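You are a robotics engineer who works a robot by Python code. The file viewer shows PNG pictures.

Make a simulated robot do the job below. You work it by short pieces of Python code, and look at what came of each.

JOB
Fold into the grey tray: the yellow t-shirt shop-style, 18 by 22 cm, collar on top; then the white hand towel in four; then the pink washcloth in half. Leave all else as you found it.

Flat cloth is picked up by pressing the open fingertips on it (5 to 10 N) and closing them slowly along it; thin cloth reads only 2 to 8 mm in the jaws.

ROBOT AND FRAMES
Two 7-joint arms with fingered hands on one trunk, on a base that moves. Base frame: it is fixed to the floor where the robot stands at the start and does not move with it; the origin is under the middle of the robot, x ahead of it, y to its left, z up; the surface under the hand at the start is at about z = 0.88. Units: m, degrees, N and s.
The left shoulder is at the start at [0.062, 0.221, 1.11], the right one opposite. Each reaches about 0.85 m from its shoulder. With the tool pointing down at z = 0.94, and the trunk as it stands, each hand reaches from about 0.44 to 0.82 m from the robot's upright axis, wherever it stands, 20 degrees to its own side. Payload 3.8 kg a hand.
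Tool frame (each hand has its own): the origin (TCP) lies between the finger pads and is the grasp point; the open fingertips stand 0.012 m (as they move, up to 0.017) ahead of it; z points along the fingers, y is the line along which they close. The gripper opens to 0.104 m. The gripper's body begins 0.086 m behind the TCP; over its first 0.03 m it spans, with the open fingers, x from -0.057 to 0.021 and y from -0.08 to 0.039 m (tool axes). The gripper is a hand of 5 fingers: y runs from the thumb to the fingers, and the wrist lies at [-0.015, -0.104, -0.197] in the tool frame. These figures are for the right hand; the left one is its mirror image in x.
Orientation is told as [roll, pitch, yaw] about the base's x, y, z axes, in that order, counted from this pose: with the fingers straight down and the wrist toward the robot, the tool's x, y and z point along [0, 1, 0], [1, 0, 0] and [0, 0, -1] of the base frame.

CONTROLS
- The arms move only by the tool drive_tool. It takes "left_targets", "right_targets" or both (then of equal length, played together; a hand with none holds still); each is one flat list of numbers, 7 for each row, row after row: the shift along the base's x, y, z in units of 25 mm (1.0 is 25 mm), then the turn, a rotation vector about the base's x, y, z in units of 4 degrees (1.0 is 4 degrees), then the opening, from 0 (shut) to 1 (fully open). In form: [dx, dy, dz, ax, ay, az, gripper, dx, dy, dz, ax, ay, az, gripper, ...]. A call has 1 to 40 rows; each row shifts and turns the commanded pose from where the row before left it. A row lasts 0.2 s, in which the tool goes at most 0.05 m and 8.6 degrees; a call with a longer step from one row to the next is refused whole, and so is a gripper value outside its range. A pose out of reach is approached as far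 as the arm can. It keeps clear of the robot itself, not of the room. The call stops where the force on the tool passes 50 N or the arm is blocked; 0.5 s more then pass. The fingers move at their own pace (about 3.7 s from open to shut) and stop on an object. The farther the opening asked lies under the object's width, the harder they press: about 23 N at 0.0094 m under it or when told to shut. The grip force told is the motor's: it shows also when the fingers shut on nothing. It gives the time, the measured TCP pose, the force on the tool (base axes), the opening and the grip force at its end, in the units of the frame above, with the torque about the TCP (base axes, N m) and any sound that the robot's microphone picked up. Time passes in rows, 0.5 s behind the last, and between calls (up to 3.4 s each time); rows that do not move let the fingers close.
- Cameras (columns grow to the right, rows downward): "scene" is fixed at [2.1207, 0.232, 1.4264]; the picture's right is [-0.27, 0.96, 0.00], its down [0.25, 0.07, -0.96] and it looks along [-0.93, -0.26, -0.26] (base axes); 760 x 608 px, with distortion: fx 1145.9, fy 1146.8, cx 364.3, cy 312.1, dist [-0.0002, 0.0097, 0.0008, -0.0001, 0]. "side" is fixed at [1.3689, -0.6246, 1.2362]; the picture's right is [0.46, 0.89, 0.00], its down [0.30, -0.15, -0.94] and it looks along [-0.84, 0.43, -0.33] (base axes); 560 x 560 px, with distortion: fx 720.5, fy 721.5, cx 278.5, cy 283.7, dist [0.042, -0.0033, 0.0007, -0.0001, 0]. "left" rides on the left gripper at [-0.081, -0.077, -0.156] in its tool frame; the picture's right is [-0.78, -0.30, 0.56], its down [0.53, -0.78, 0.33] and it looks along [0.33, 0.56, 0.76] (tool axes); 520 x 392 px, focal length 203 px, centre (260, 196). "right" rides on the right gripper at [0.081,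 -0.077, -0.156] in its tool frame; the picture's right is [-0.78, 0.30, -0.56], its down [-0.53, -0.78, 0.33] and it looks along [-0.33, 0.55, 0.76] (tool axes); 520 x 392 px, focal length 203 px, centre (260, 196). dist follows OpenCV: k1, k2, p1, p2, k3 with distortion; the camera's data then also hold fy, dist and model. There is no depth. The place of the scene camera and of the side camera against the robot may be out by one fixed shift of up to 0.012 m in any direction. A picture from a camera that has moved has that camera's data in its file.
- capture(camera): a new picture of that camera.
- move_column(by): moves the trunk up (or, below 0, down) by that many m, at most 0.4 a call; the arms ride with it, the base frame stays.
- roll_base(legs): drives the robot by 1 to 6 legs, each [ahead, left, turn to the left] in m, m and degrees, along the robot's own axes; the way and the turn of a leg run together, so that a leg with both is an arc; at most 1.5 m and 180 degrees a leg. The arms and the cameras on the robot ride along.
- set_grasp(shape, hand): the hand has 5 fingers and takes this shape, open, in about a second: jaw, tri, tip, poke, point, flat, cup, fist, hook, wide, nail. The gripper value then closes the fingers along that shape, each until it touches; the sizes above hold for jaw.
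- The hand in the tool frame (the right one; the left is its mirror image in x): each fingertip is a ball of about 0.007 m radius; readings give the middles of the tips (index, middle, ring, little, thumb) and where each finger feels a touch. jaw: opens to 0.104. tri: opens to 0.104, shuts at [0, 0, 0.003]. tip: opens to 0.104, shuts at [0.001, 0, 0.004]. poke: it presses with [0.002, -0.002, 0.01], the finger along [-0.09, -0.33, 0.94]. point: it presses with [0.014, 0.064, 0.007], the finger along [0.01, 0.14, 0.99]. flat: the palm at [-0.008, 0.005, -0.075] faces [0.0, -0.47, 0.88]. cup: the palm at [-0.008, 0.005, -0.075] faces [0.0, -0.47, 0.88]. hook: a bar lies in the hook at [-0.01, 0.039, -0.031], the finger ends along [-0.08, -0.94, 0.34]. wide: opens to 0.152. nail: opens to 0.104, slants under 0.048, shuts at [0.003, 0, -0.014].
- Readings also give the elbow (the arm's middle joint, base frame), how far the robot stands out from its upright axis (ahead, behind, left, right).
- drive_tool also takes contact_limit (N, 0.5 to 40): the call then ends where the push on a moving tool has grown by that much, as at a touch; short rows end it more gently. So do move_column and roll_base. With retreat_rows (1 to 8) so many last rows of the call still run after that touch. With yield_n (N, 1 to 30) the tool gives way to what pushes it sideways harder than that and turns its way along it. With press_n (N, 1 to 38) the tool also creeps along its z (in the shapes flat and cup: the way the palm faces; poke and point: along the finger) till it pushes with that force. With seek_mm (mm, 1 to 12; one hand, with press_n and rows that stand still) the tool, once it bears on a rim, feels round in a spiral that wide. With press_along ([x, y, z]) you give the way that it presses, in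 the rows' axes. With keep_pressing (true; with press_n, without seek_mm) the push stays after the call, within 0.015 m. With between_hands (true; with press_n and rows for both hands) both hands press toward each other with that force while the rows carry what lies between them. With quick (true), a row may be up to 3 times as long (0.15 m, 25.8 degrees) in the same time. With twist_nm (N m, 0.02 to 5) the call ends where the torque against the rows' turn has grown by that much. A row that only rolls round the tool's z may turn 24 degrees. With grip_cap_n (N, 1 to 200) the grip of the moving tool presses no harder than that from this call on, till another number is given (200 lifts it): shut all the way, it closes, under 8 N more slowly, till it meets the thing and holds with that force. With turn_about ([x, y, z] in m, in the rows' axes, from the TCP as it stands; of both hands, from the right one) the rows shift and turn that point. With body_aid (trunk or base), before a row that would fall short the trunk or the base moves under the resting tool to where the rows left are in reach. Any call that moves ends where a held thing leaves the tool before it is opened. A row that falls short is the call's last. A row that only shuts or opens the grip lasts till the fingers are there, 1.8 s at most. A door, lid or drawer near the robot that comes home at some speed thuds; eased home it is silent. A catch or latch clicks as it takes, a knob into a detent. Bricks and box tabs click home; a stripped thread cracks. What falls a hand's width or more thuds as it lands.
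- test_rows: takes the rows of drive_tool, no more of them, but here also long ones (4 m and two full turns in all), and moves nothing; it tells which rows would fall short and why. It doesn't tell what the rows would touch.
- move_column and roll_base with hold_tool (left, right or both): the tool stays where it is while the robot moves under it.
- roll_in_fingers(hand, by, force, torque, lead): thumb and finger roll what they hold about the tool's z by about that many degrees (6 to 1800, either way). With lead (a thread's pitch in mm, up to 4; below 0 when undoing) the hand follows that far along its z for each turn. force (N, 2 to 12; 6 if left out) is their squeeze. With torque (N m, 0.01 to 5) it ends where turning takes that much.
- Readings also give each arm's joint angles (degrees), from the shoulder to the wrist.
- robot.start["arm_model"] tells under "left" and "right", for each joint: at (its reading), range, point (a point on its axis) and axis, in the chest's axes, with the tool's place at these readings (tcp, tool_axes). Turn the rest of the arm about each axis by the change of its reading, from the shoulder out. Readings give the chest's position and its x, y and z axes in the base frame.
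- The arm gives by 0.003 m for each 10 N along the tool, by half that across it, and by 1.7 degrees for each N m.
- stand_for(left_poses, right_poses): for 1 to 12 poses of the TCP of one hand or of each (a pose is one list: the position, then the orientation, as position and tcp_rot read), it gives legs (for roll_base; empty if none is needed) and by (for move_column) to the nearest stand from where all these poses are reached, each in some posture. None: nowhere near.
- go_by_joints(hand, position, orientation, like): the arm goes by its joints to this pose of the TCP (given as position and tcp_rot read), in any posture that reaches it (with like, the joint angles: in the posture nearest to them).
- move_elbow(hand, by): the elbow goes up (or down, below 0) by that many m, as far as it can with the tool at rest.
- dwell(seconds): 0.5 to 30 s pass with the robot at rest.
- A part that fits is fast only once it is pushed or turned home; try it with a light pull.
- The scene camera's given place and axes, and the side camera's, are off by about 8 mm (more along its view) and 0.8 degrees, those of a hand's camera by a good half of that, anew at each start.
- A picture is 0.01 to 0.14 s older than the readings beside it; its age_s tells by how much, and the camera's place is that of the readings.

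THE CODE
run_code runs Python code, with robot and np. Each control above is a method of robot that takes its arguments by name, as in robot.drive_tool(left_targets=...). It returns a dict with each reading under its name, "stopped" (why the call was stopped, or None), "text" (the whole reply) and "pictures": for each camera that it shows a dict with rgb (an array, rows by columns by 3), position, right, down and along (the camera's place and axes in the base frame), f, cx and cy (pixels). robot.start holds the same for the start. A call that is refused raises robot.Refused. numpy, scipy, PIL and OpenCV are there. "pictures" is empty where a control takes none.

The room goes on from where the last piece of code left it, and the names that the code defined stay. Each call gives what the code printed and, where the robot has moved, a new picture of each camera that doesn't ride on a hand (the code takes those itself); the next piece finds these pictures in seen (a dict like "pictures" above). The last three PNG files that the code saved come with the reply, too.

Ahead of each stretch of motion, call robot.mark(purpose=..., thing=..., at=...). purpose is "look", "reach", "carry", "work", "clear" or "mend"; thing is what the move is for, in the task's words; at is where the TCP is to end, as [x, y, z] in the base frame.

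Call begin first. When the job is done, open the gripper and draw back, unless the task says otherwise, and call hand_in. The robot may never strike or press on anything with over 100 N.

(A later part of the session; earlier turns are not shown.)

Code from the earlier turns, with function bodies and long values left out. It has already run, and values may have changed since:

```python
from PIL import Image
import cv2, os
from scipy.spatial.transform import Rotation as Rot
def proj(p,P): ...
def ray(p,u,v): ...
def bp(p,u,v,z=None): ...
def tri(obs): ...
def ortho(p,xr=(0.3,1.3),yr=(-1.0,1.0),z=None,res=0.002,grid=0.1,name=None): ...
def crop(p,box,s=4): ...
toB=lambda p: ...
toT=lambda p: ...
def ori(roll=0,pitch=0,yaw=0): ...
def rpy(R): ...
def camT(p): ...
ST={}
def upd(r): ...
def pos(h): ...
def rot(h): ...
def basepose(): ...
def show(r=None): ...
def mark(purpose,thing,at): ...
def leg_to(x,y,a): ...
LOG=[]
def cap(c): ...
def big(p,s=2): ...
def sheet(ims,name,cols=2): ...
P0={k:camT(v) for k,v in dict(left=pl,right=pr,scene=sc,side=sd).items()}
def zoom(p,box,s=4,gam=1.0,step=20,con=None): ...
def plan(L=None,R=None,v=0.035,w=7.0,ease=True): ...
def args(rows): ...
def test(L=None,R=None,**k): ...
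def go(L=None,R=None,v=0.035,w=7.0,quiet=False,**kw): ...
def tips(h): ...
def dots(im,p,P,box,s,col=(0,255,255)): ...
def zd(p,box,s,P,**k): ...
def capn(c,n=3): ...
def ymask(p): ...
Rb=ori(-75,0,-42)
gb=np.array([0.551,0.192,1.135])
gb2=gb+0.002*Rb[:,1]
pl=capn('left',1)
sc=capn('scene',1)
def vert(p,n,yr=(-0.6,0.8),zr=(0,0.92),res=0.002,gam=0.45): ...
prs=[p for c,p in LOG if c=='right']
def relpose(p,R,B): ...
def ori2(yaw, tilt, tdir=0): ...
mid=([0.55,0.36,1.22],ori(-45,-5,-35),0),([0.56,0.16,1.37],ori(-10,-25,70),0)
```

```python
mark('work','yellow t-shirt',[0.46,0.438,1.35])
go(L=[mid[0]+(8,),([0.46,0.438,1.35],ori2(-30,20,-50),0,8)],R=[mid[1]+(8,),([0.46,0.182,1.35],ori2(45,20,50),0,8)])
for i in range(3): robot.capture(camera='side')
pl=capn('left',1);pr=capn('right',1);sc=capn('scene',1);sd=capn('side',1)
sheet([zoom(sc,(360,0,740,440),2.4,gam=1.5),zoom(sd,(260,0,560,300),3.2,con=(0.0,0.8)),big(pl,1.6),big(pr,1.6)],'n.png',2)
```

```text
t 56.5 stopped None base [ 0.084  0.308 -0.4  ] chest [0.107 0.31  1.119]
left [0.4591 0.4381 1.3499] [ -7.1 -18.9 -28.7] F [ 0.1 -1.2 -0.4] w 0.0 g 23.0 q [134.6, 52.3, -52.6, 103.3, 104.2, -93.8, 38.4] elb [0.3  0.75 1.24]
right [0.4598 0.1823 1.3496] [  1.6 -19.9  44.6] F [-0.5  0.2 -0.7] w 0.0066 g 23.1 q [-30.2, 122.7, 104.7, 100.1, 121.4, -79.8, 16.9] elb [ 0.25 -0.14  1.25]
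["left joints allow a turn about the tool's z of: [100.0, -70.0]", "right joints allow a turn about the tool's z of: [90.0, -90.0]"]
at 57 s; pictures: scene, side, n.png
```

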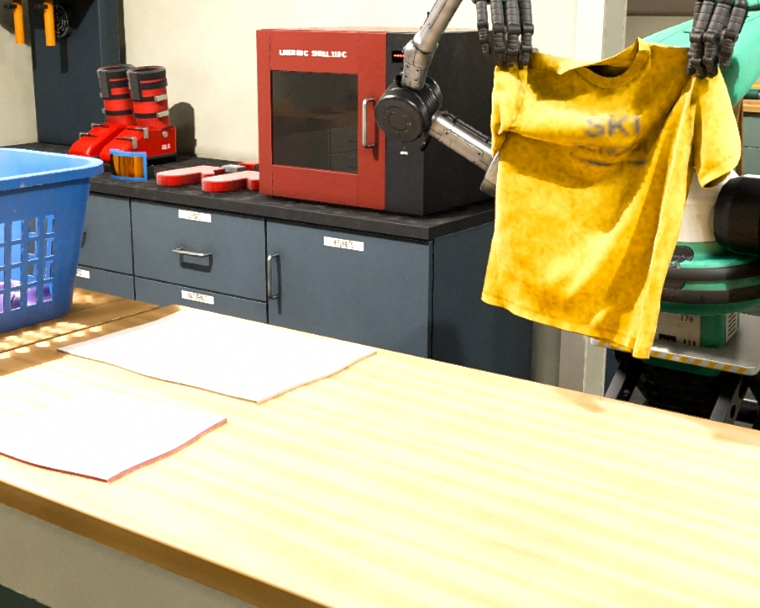

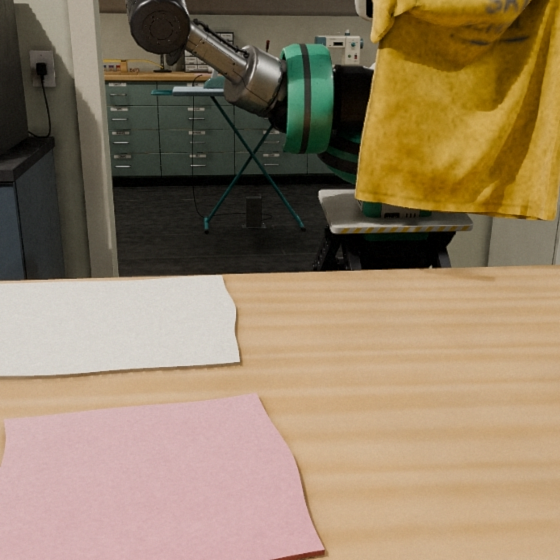

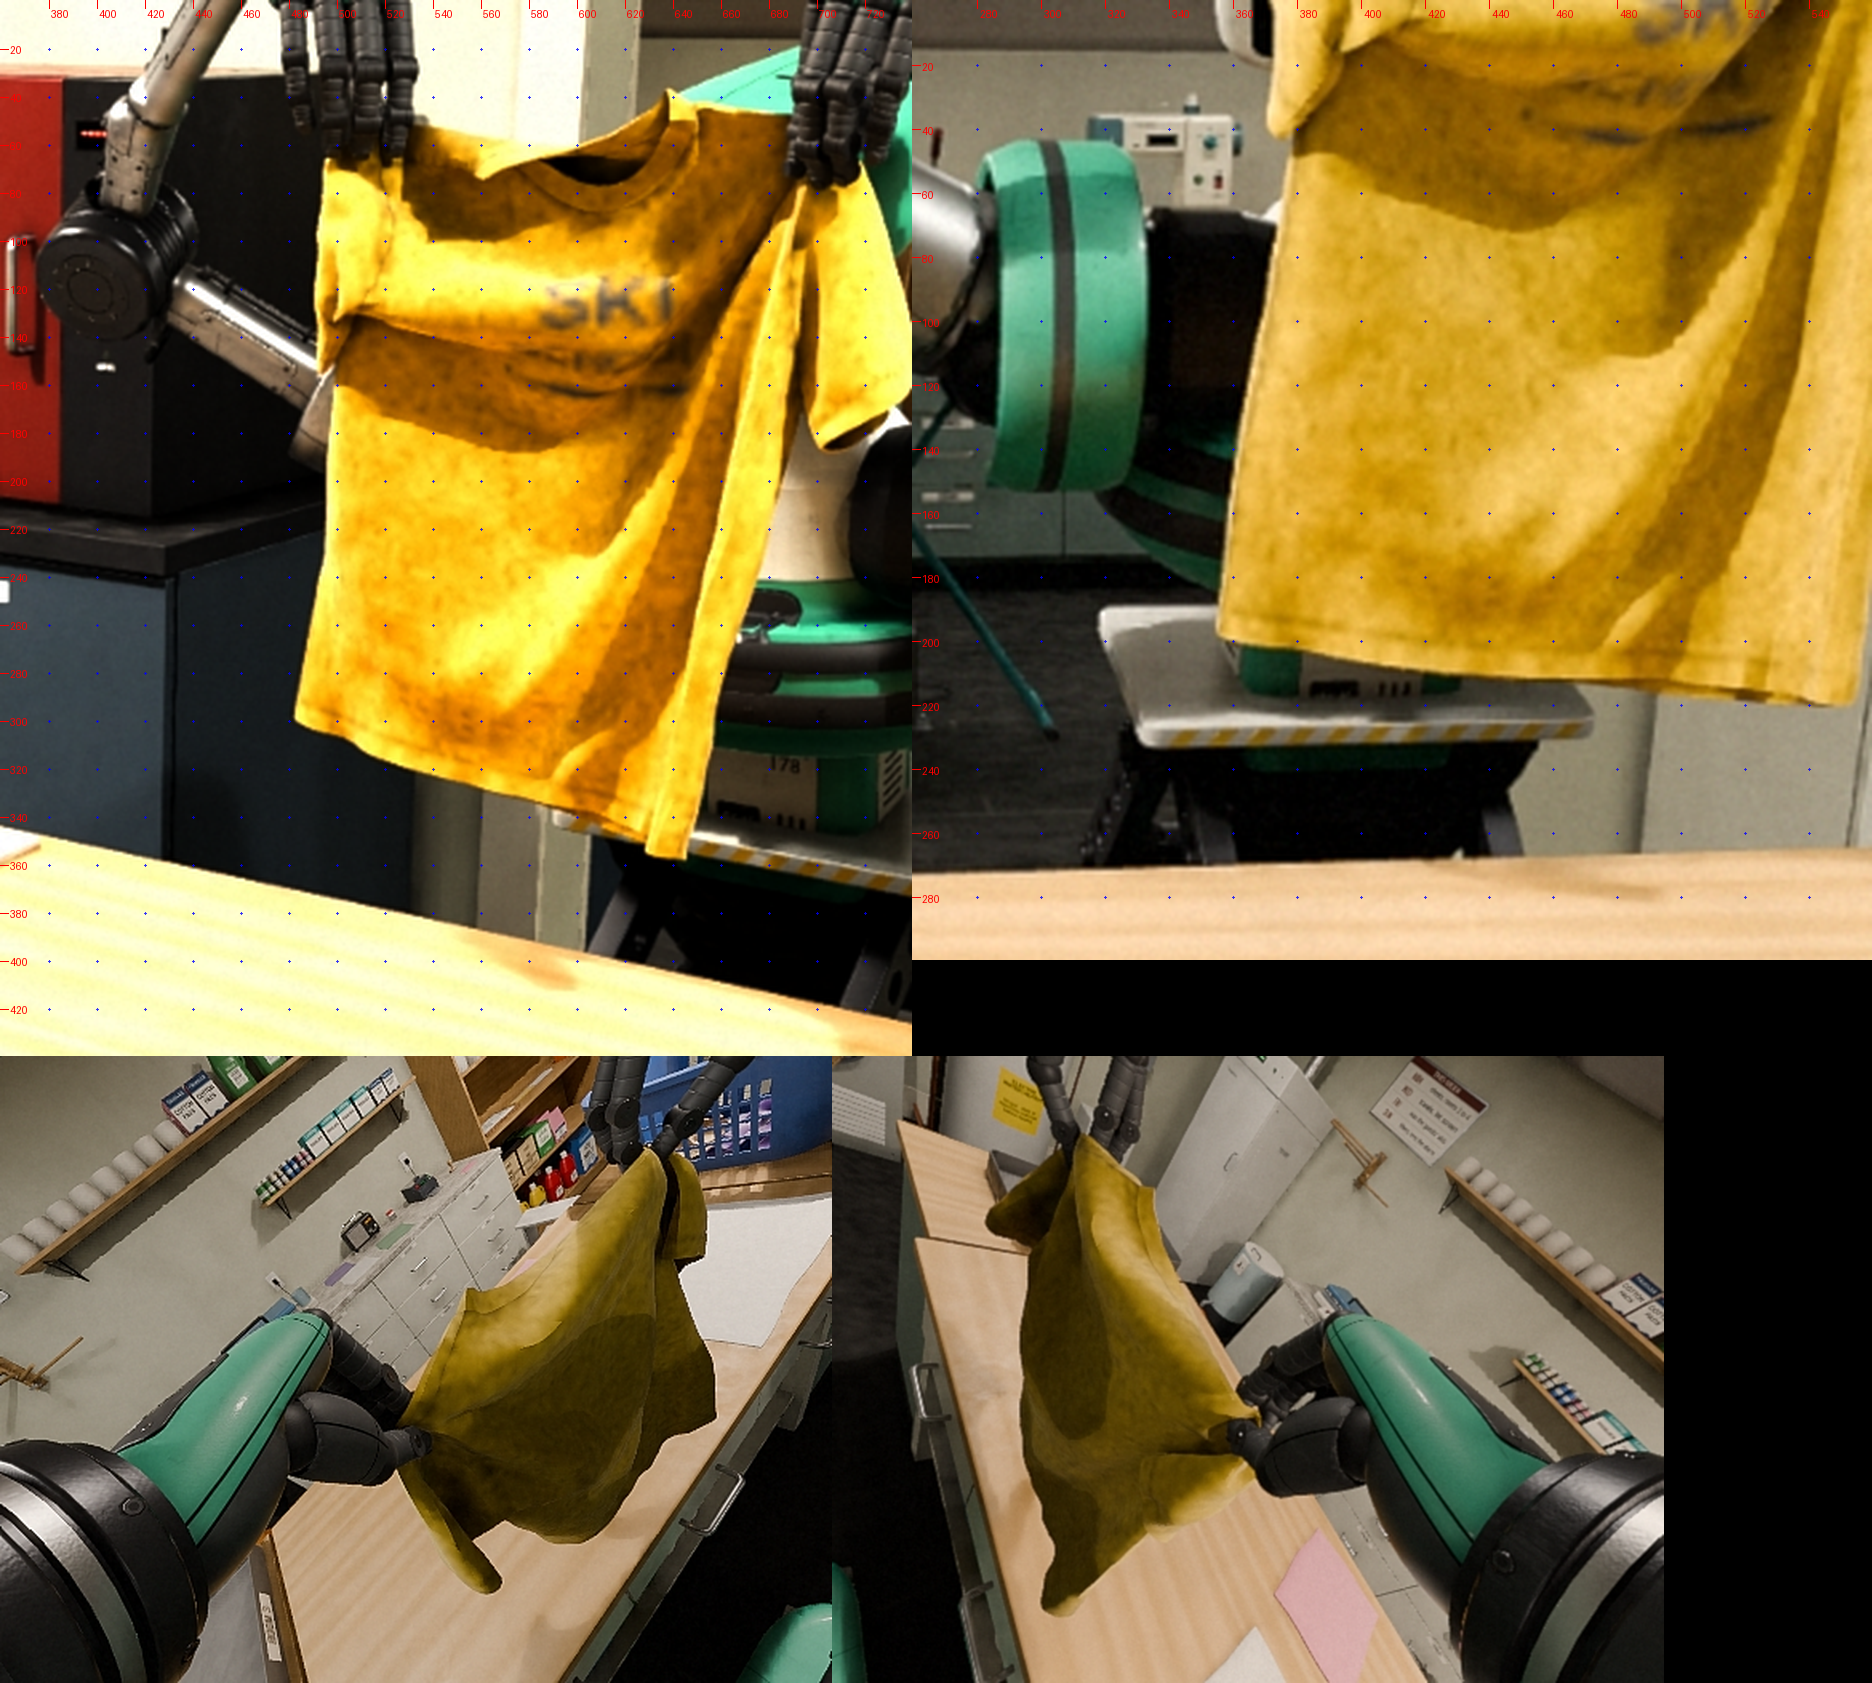

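```python
sc=capn('scene',1);sd=capn('side',1);pl=capn('left',1);pr=capn('right',1)
print('hemA',tri([(sc,483,299),(sd,355,198)]),'hemB',tri([(sc,643,357),(sd,553,220)]))
sheet([zoom(sc,(460,20,760,380),3,gam=1.3),zoom(sd,(340,0,560,240),4,con=(0.0,0.8))],'n.png',2)
B=(0.19,0.31,0)
def rp(p,R): return relpose(p,R,B)+(0,)
for yr,tl in((30,25),(45,30)):
  test(L=[([0.47,0.44,1.28],ori2(-15,20,-30),0),([0.74,0.44,1.03],ori2(-15,20,-20),0),rp([0.74,0.44,1.03],ori2(-15,20,-20)),rp([0.87,0.44,0.905],ori2(-15,10,-20))],
     R=[([0.47,0.18,1.26],ori2(yr,20,30),0),([0.73,0.18,1.02],ori2(yr,tl,20),0),rp([0.73,0.18,1.02],ori2(yr,tl,20)),rp([0.85,0.18,0.905],ori2(yr,tl-10,20))])
```

```text
hemA (array([0.4704, 0.1398, 1.007 ]), [0.00012650750160013213, 0.00012650750160014755]) hemB (array([0.5338, 0.4176, 0.9825]), [0.0018394929170048684, 0.001839492917004974])
24 rows: every row is in reach
left fingertips at the last pose, as now bent (base frame): [[0.869, 0.128, 0.903], [0.879, 0.144, 0.901], [0.885, 0.157, 0.905], [0.894, 0.17, 0.917], [0.864, 0.14, 0.902]]
right fingertips at the last pose, as now bent (base frame): [[0.768, -0.09, 0.905], [0.766, -0.109, 0.906], [0.766, -0.125, 0.908], [0.767, -0.141, 0.921], [0.756, -0.097, 0.907]]
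24 rows: every row is in reach
left fingertips at the last pose, as now bent (base frame): [[0.869, 0.128, 0.903], [0.879, 0.144, 0.901], [0.885, 0.157, 0.905], [0.894, 0.17, 0.917], [0.864, 0.14, 0.902]]
right fingertips at the last pose, as now bent (base frame): [[0.766, -0.088, 0.905], [0.768, -0.106, 0.908], [0.772, -0.121, 0.911], [0.775, -0.136, 0.925], [0.755, -0.097, 0.906]]
at 59 s; pictures: scene, side, n.png
```

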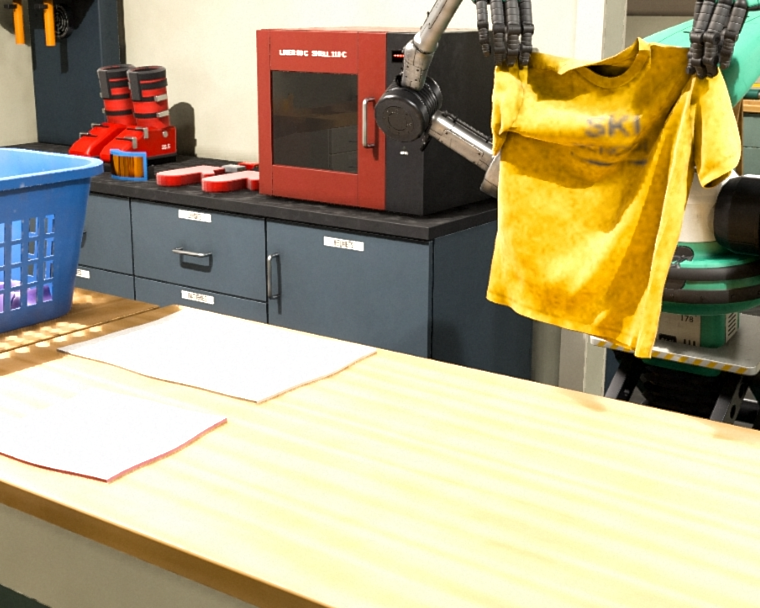

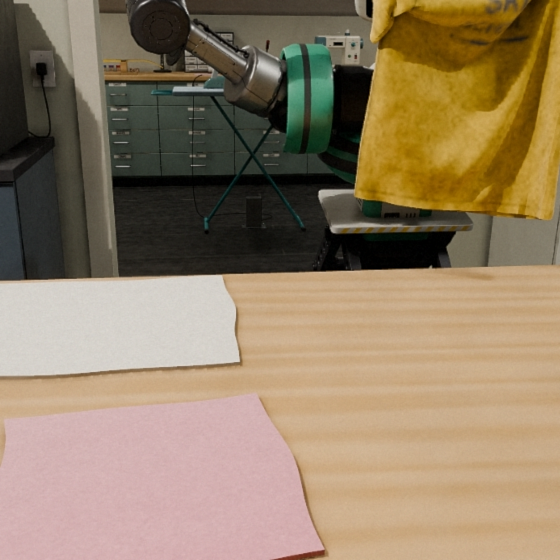

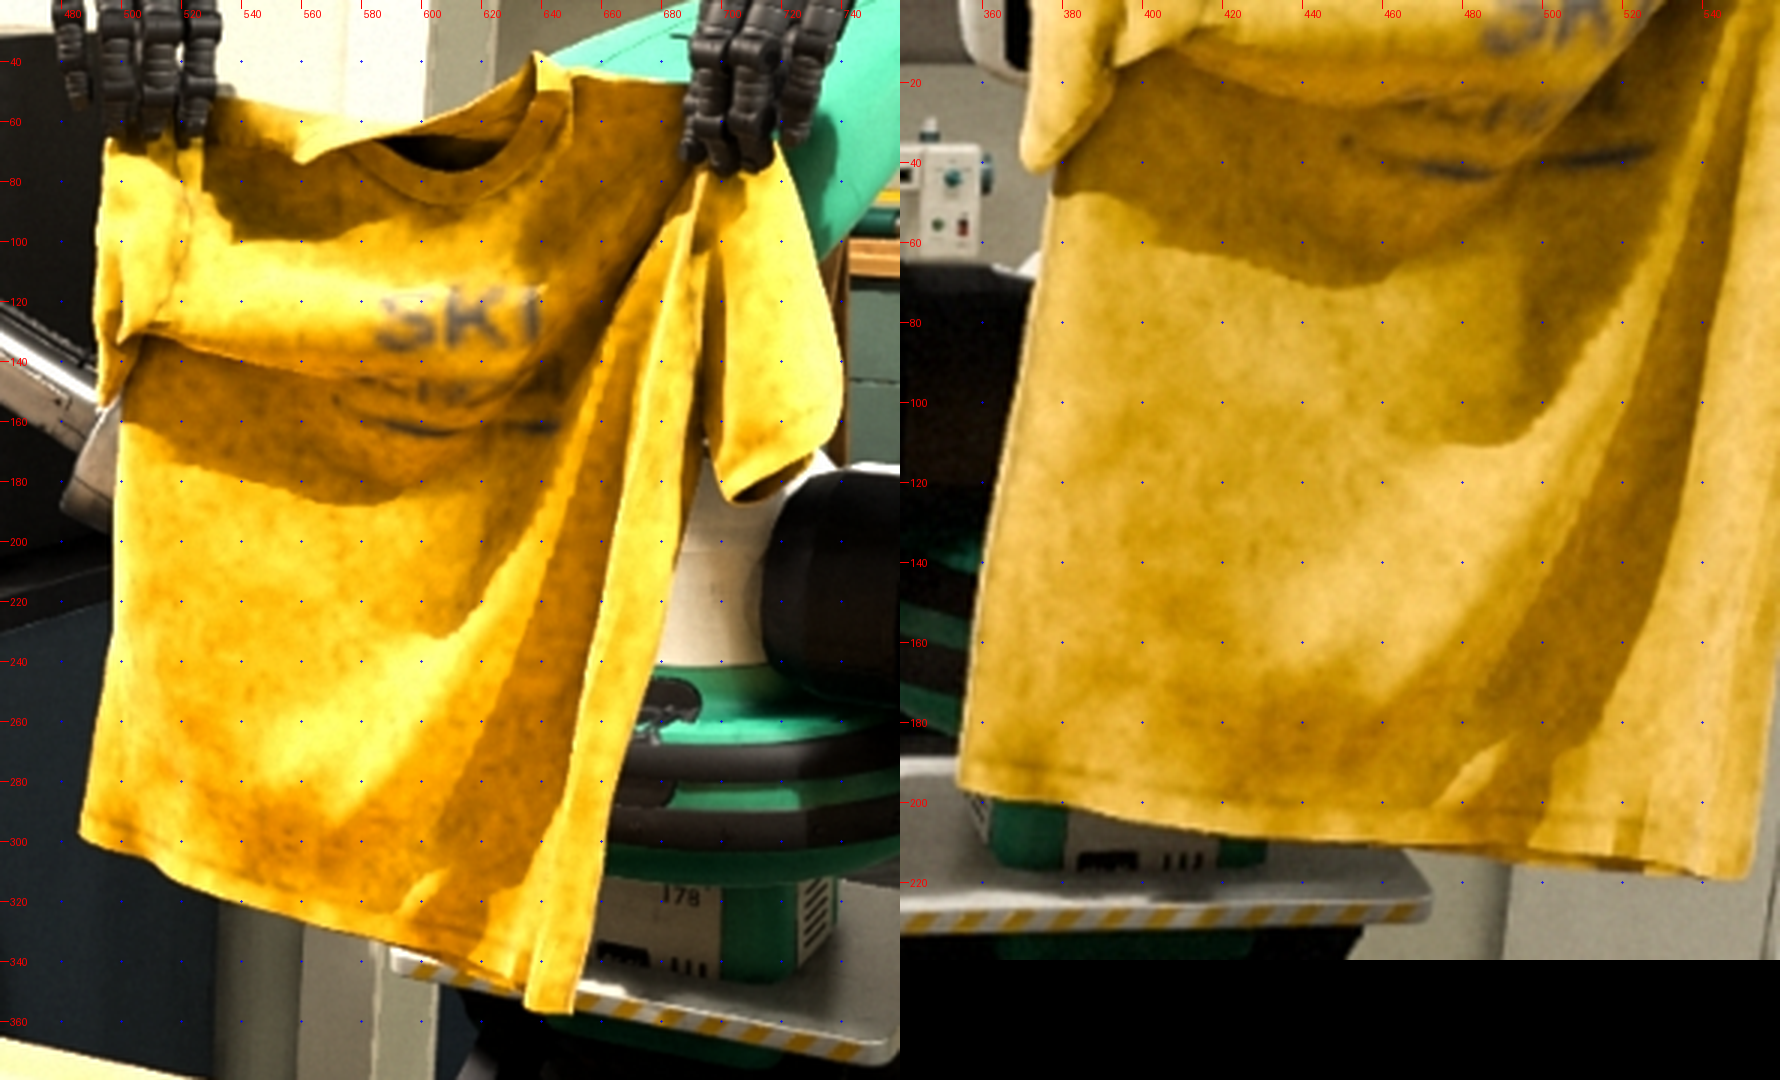

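```python
Lw=[([0.44,0.443,1.28],ori2(8,10,-30),0,7)];Rw=[([0.44,0.177,1.26],ori2(35,15,50),0,7)]
test(L=Lw,R=Rw)
mark('work','yellow t-shirt',[0.44,0.443,1.28])
go(L=Lw,R=Rw)
for i in range(3): robot.capture(camera='side')
pl=capn('left',1);pr=capn('right',1);sc=capn('scene',1);sd=capn('side',1)
sheet([zoom(sc,(440,60,760,460),2.4,gam=1.5),zoom(sd,(260,0,560,300),3.2,con=(0.0,0.8)),big(pl,1.6),big(pr,1.6)],'n.png',2)
```

```text
7 rows: every row is in reach
left fingertips at the last pose, as now bent (base frame): [[0.571, 0.252, 1.277], [0.573, 0.271, 1.274], [0.574, 0.285, 1.277], [0.578, 0.302, 1.288], [0.562, 0.261, 1.276]]
right fingertips at the last pose, as now bent (base frame): [[0.485, 0.021, 1.26], [0.485, 0.003, 1.26], [0.487, -0.014, 1.26], [0.489, -0.03, 1.271], [0.474, 0.013, 1.262]]
t 60.8 stopped None base [ 0.084  0.308 -0.4  ] chest [0.107 0.31  1.118]
left [0.4414 0.4423 1.2795] [-6.1 -7.9  8.1] F [ 0.1 -1.2 -0.4] w 0.0 g 22.7 q [146.7, 48.8, -68.5, 114.1, 99.5, -111.1, 76.9] elb [0.29 0.73 1.27]
right [0.4404 0.1772 1.2603] [  4.  -14.7  34.5] F [-0.3  0.2 -0.6] w 0.0066 g 22.8 q [-30.9, 112.9, 101.3, 119.5, 116.5, -78.2, 31.8] elb [ 0.23 -0.17  1.22]
["left joints allow a turn about the tool's z of: [150.0, -30.0]", "right joints allow a turn about the tool's z of: [100.0, -120.0]"]
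at 62 s; pictures: scene, side, n.png
```

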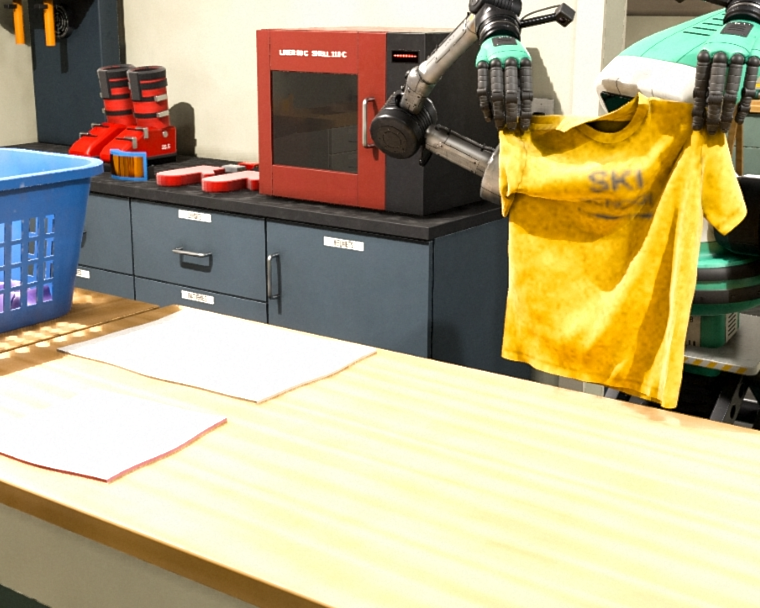

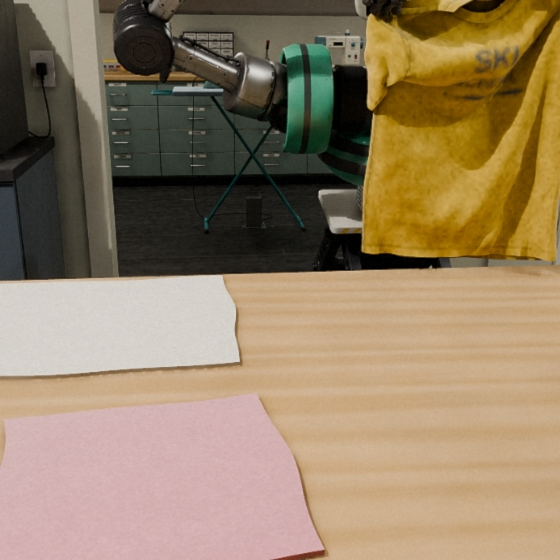

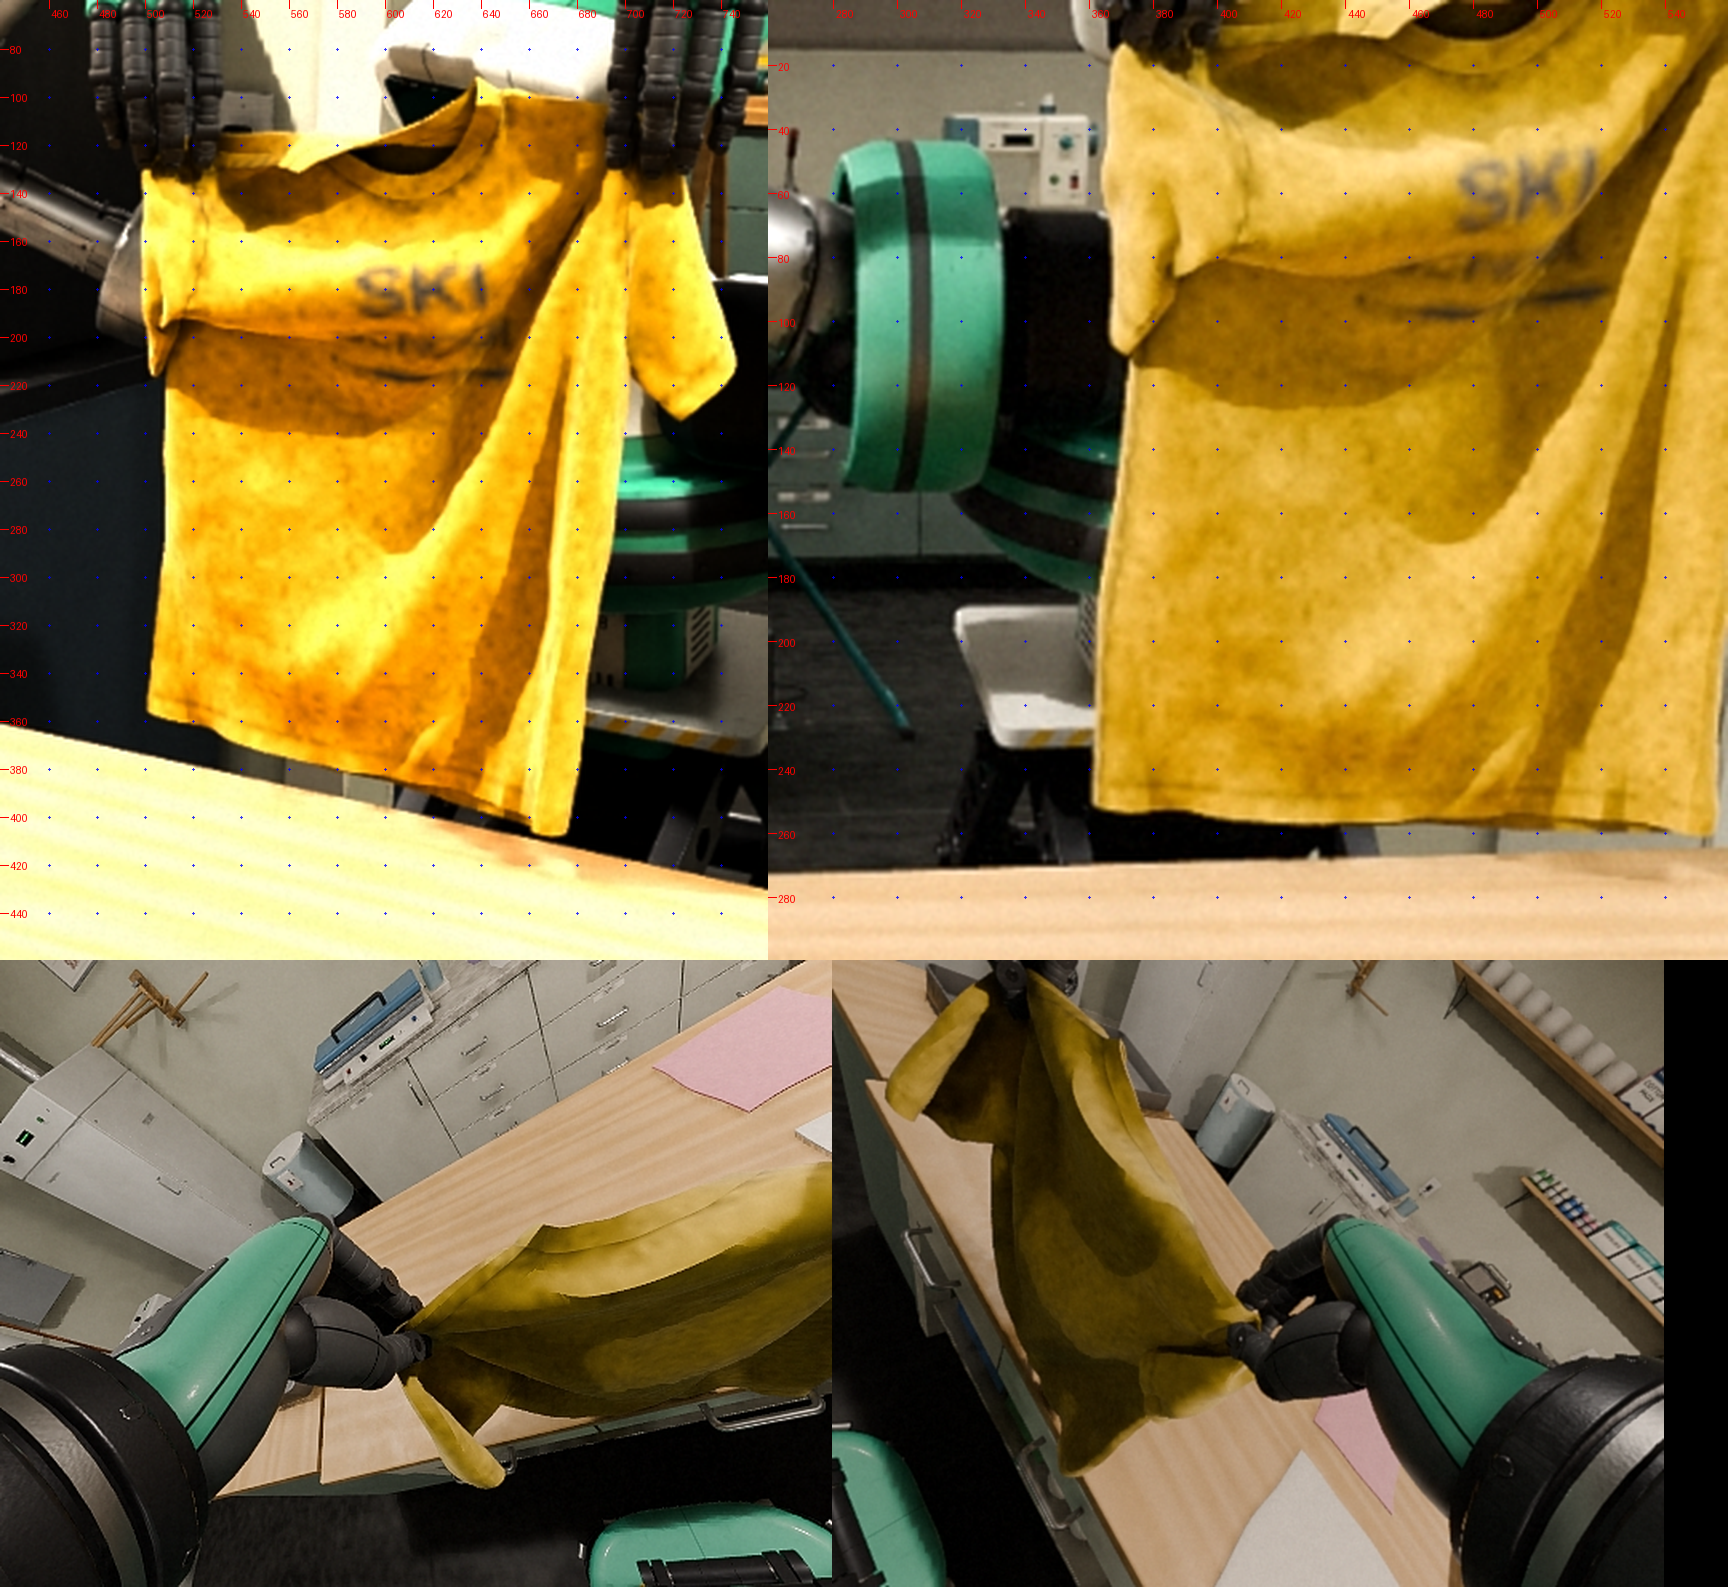

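```python
Lw=[([0.50,0.428,1.25],ori2(6,10,-30),0,2),([0.58,0.403,1.185],ori2(3,12,-30),0,3),([0.68,0.398,1.07],ori2(0,15,-20),0,5)]
Rw=[([0.495,0.162,1.23],ori2(35,15,45),0,2),([0.572,0.137,1.17],ori2(35,17,35),0,3),([0.665,0.132,1.06],ori2(35,20,25),0,5)]
test(L=Lw,R=Rw)
mark('work','yellow t-shirt',[0.79,0.398,1.07])
go(L=Lw,R=Rw,quiet=True)
r=upd(robot.roll_base(legs=[leg_to(0.19,0.308,0)])); show()
pl=capn('left',1);pr=capn('right',1);sc=capn('scene',1);sd=capn('side',1)
sheet([zoom(sc,(300,200,720,480),2.4,gam=1.5),zoom(sd,(280,120,560,360),3.2,con=(0.0,0.8)),big(pl,1.6),big(pr,1.6)],'n.png',2)
```

```text
10 rows: every row is in reach
left fingertips at the last pose, as now bent (base frame): [[0.778, 0.126, 1.068], [0.783, 0.144, 1.065], [0.785, 0.159, 1.068], [0.791, 0.175, 1.079], [0.77, 0.136, 1.066]]
right fingertips at the last pose, as now bent (base frame): [[0.679, -0.1, 1.06], [0.679, -0.119, 1.062], [0.681, -0.135, 1.064], [0.681, -0.15, 1.077], [0.668, -0.108, 1.061]]
["left joints allow a turn about the tool's z of: [160.0, -140.0]", "right joints allow a turn about the tool's z of: [120.0, -110.0]"]
t 66.4 stopped None base [ 0.193  0.313 -0.3  ] chest [0.216 0.31  1.118]
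left [0.7875 0.401  1.0693] [ -5.3 -13.9   1.2] F [-0.1 -0.8 -0.4] w 0.0 g 23.4 q [118.1, 44.2, -89.9, 107.8, 60.7, -73.0, 71.3] elb [0.47 0.71 1.18]
right [0.7751 0.1354 1.0596] [ -3.3 -19.8  36.1] F [-0.3  0.1 -0.5] w 0.0066 g 22.9 q [-48.4, 114.7, 70.5, 109.9, 91.6, -38.5, 12.2] elb [ 0.38 -0.17  1.18]
at 67 s; pictures: scene, side, n.png
```

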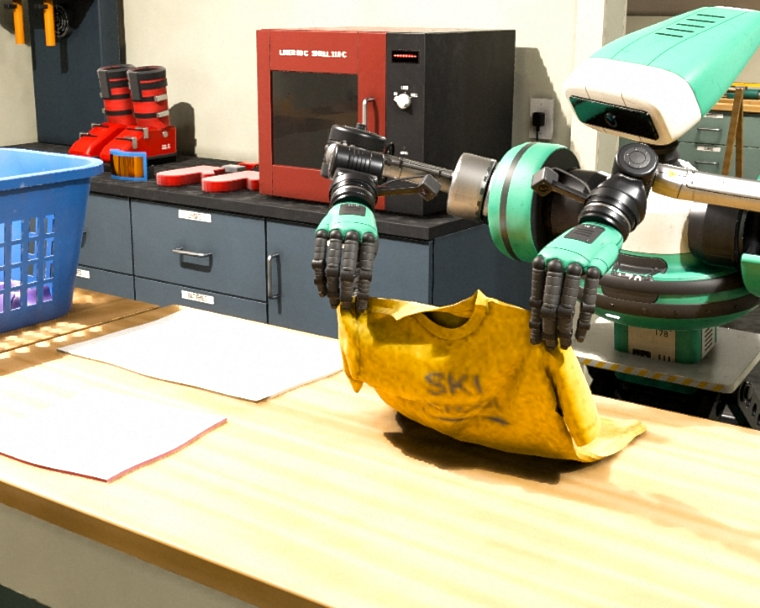

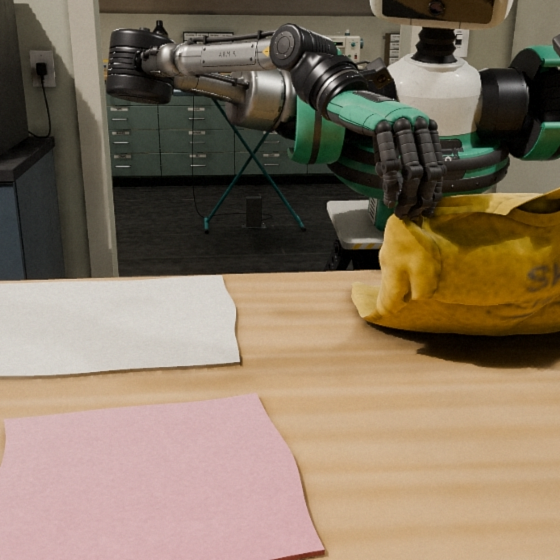

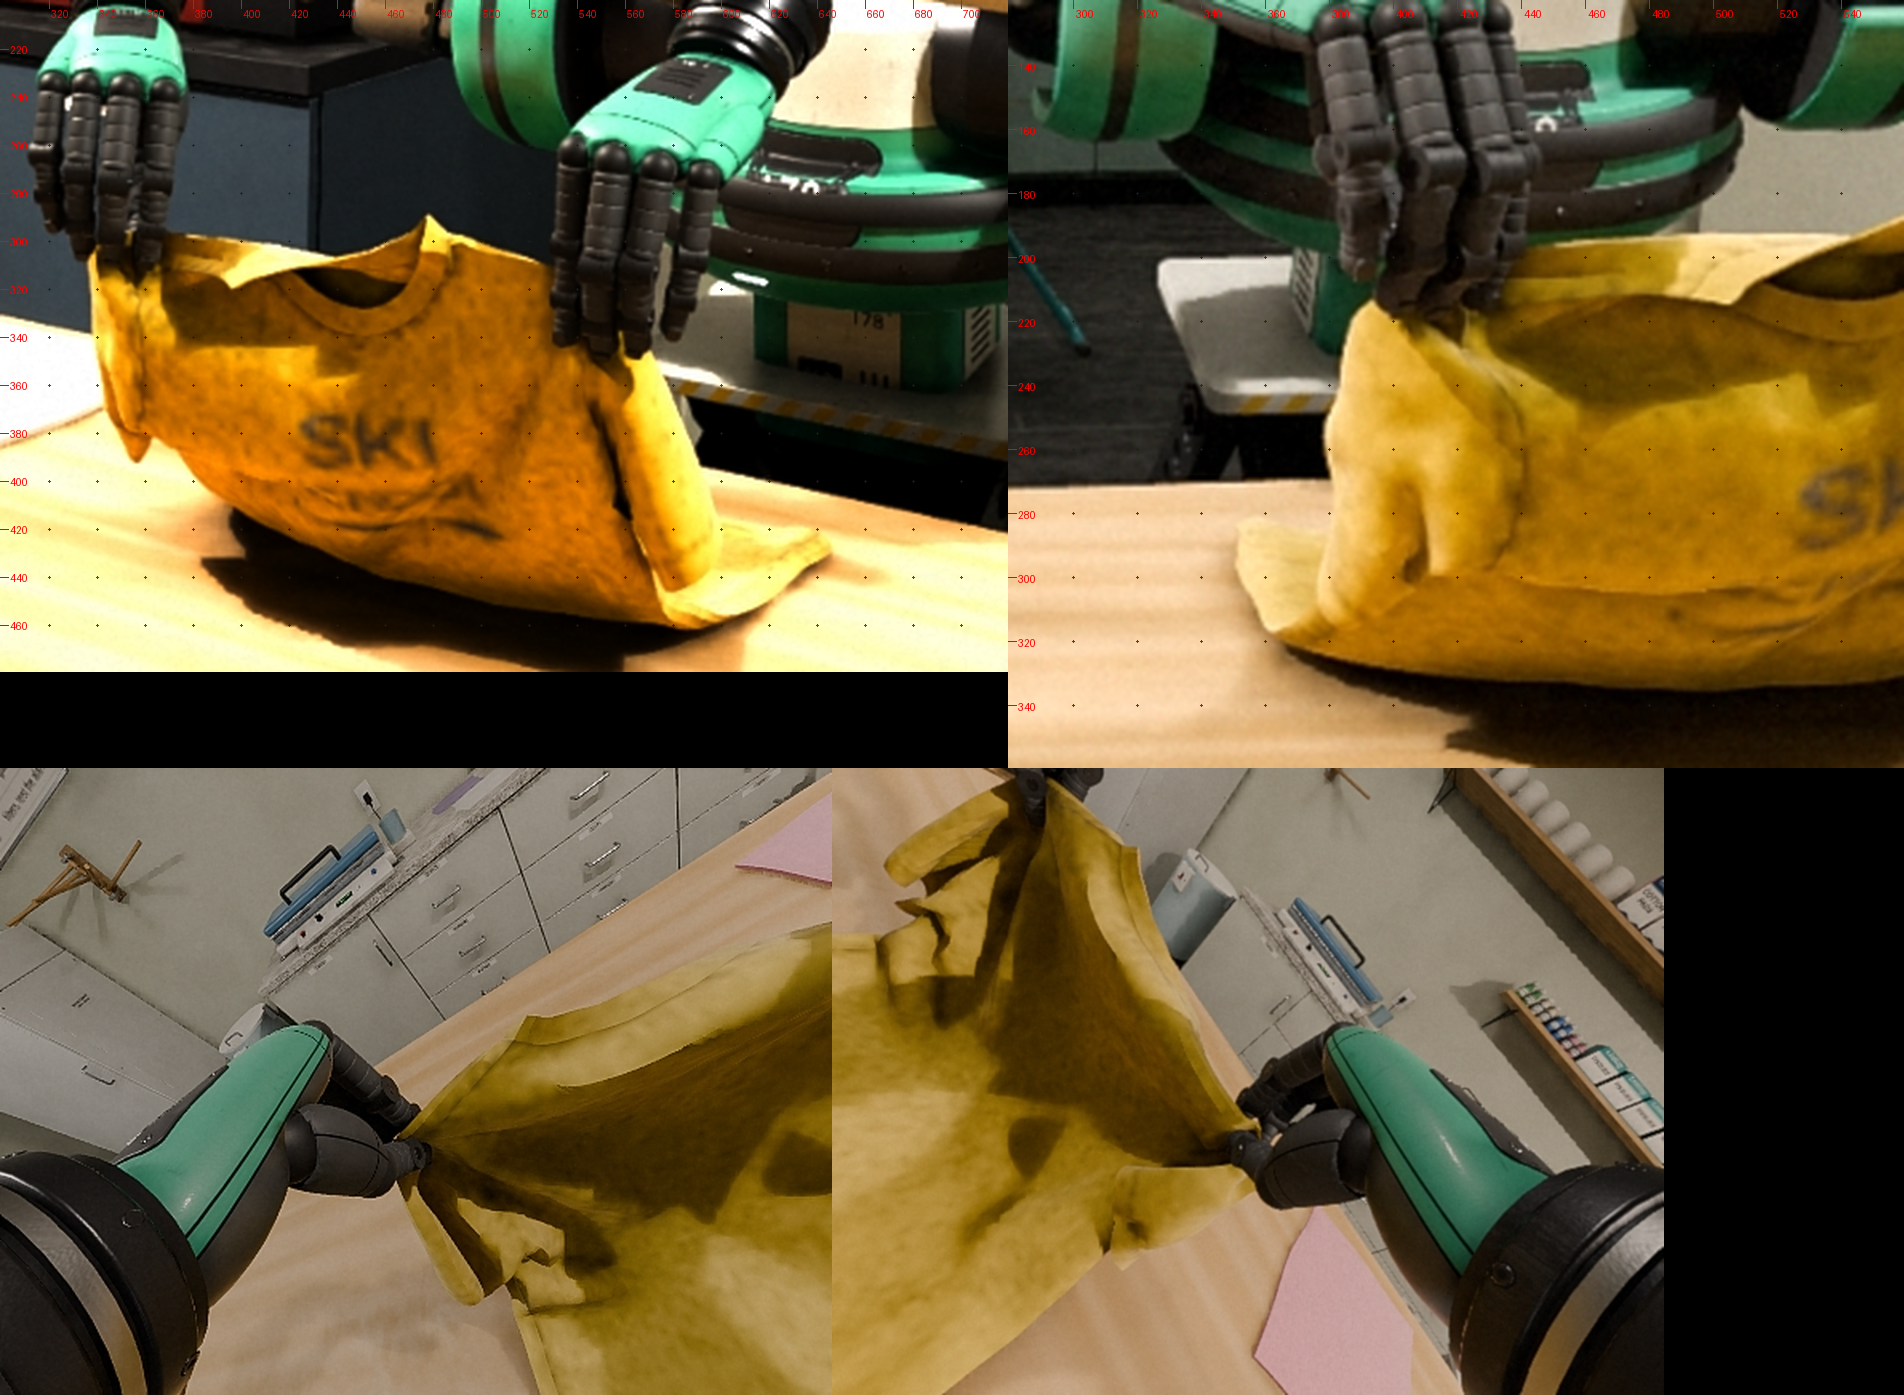

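```python
print(bp(sc,646,430,0.885),bp(sd,352,284,0.885))
Lw=[([0.845,0.402,1.0],ori2(0,8,-20),0,3),([0.885,0.402,0.94],ori2(0,0,-20),0,3)]
Rw=[([0.825,0.135,0.995],ori2(35,12,35),0,3),([0.862,0.135,0.94],ori2(35,8,60),0,3)]
test(L=Lw+[([0.88,0.402,0.90],None,0)],R=Rw+[([0.855,0.135,0.90],None,0)])
mark('work','yellow t-shirt',[0.88,0.402,0.90])
go(L=Lw,R=Rw)
pl=capn('left',1);pr=capn('right',1);sc=capn('scene',1);sd=capn('side',1)
sheet([zoom(sc,(240,330,680,540),2.4,gam=1.5),zoom(sd,(300,230,560,420),3.2,con=(0.0,0.8)),big(pl,1.6),big(pr,1.6)],'n.png',2)
```

```text
[0.5319 0.4279 0.885 ] [0.5066 0.1318 0.885 ]
8 rows: every row is in reach
left fingertips at the last pose, as now bent (base frame): [[0.966, 0.06, 0.897], [0.97, 0.079, 0.896], [0.974, 0.093, 0.901], [0.981, 0.107, 0.913], [0.958, 0.071, 0.898]]
right fingertips at the last pose, as now bent (base frame): [[0.857, -0.164, 0.899], [0.857, -0.183, 0.899], [0.859, -0.199, 0.9], [0.863, -0.215, 0.911], [0.846, -0.172, 0.902]]
t 69.0 stopped None base [ 0.192  0.313 -0.3  ] chest [0.215 0.31  1.118]
left [0.8847 0.4024 0.941 ] [ 0.   0.1 -0.1] F [ 0.5 -0.7  0.6] w 0.0 g 22.9 q [105.9, 25.8, -93.9, 71.2, 67.0, -65.1, 51.7] elb [0.53 0.63 1.14]
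right [0.8613 0.1346 0.941 ] [ 3.3 -7.5 34.7] F [-0.1  0.8 -0.2] w 0.0066 g 23.1 q [-60.7, 136.3, 62.7, 78.0, 117.4, -35.8, -10.8] elb [ 0.47 -0.09  1.17]
["left joints allow a turn about the tool's z of: [70.0, -70.0]", "right joints allow a turn about the tool's z of: [70.0, -30.0]"]
at 69 s; pictures: scene, side, n.png
```

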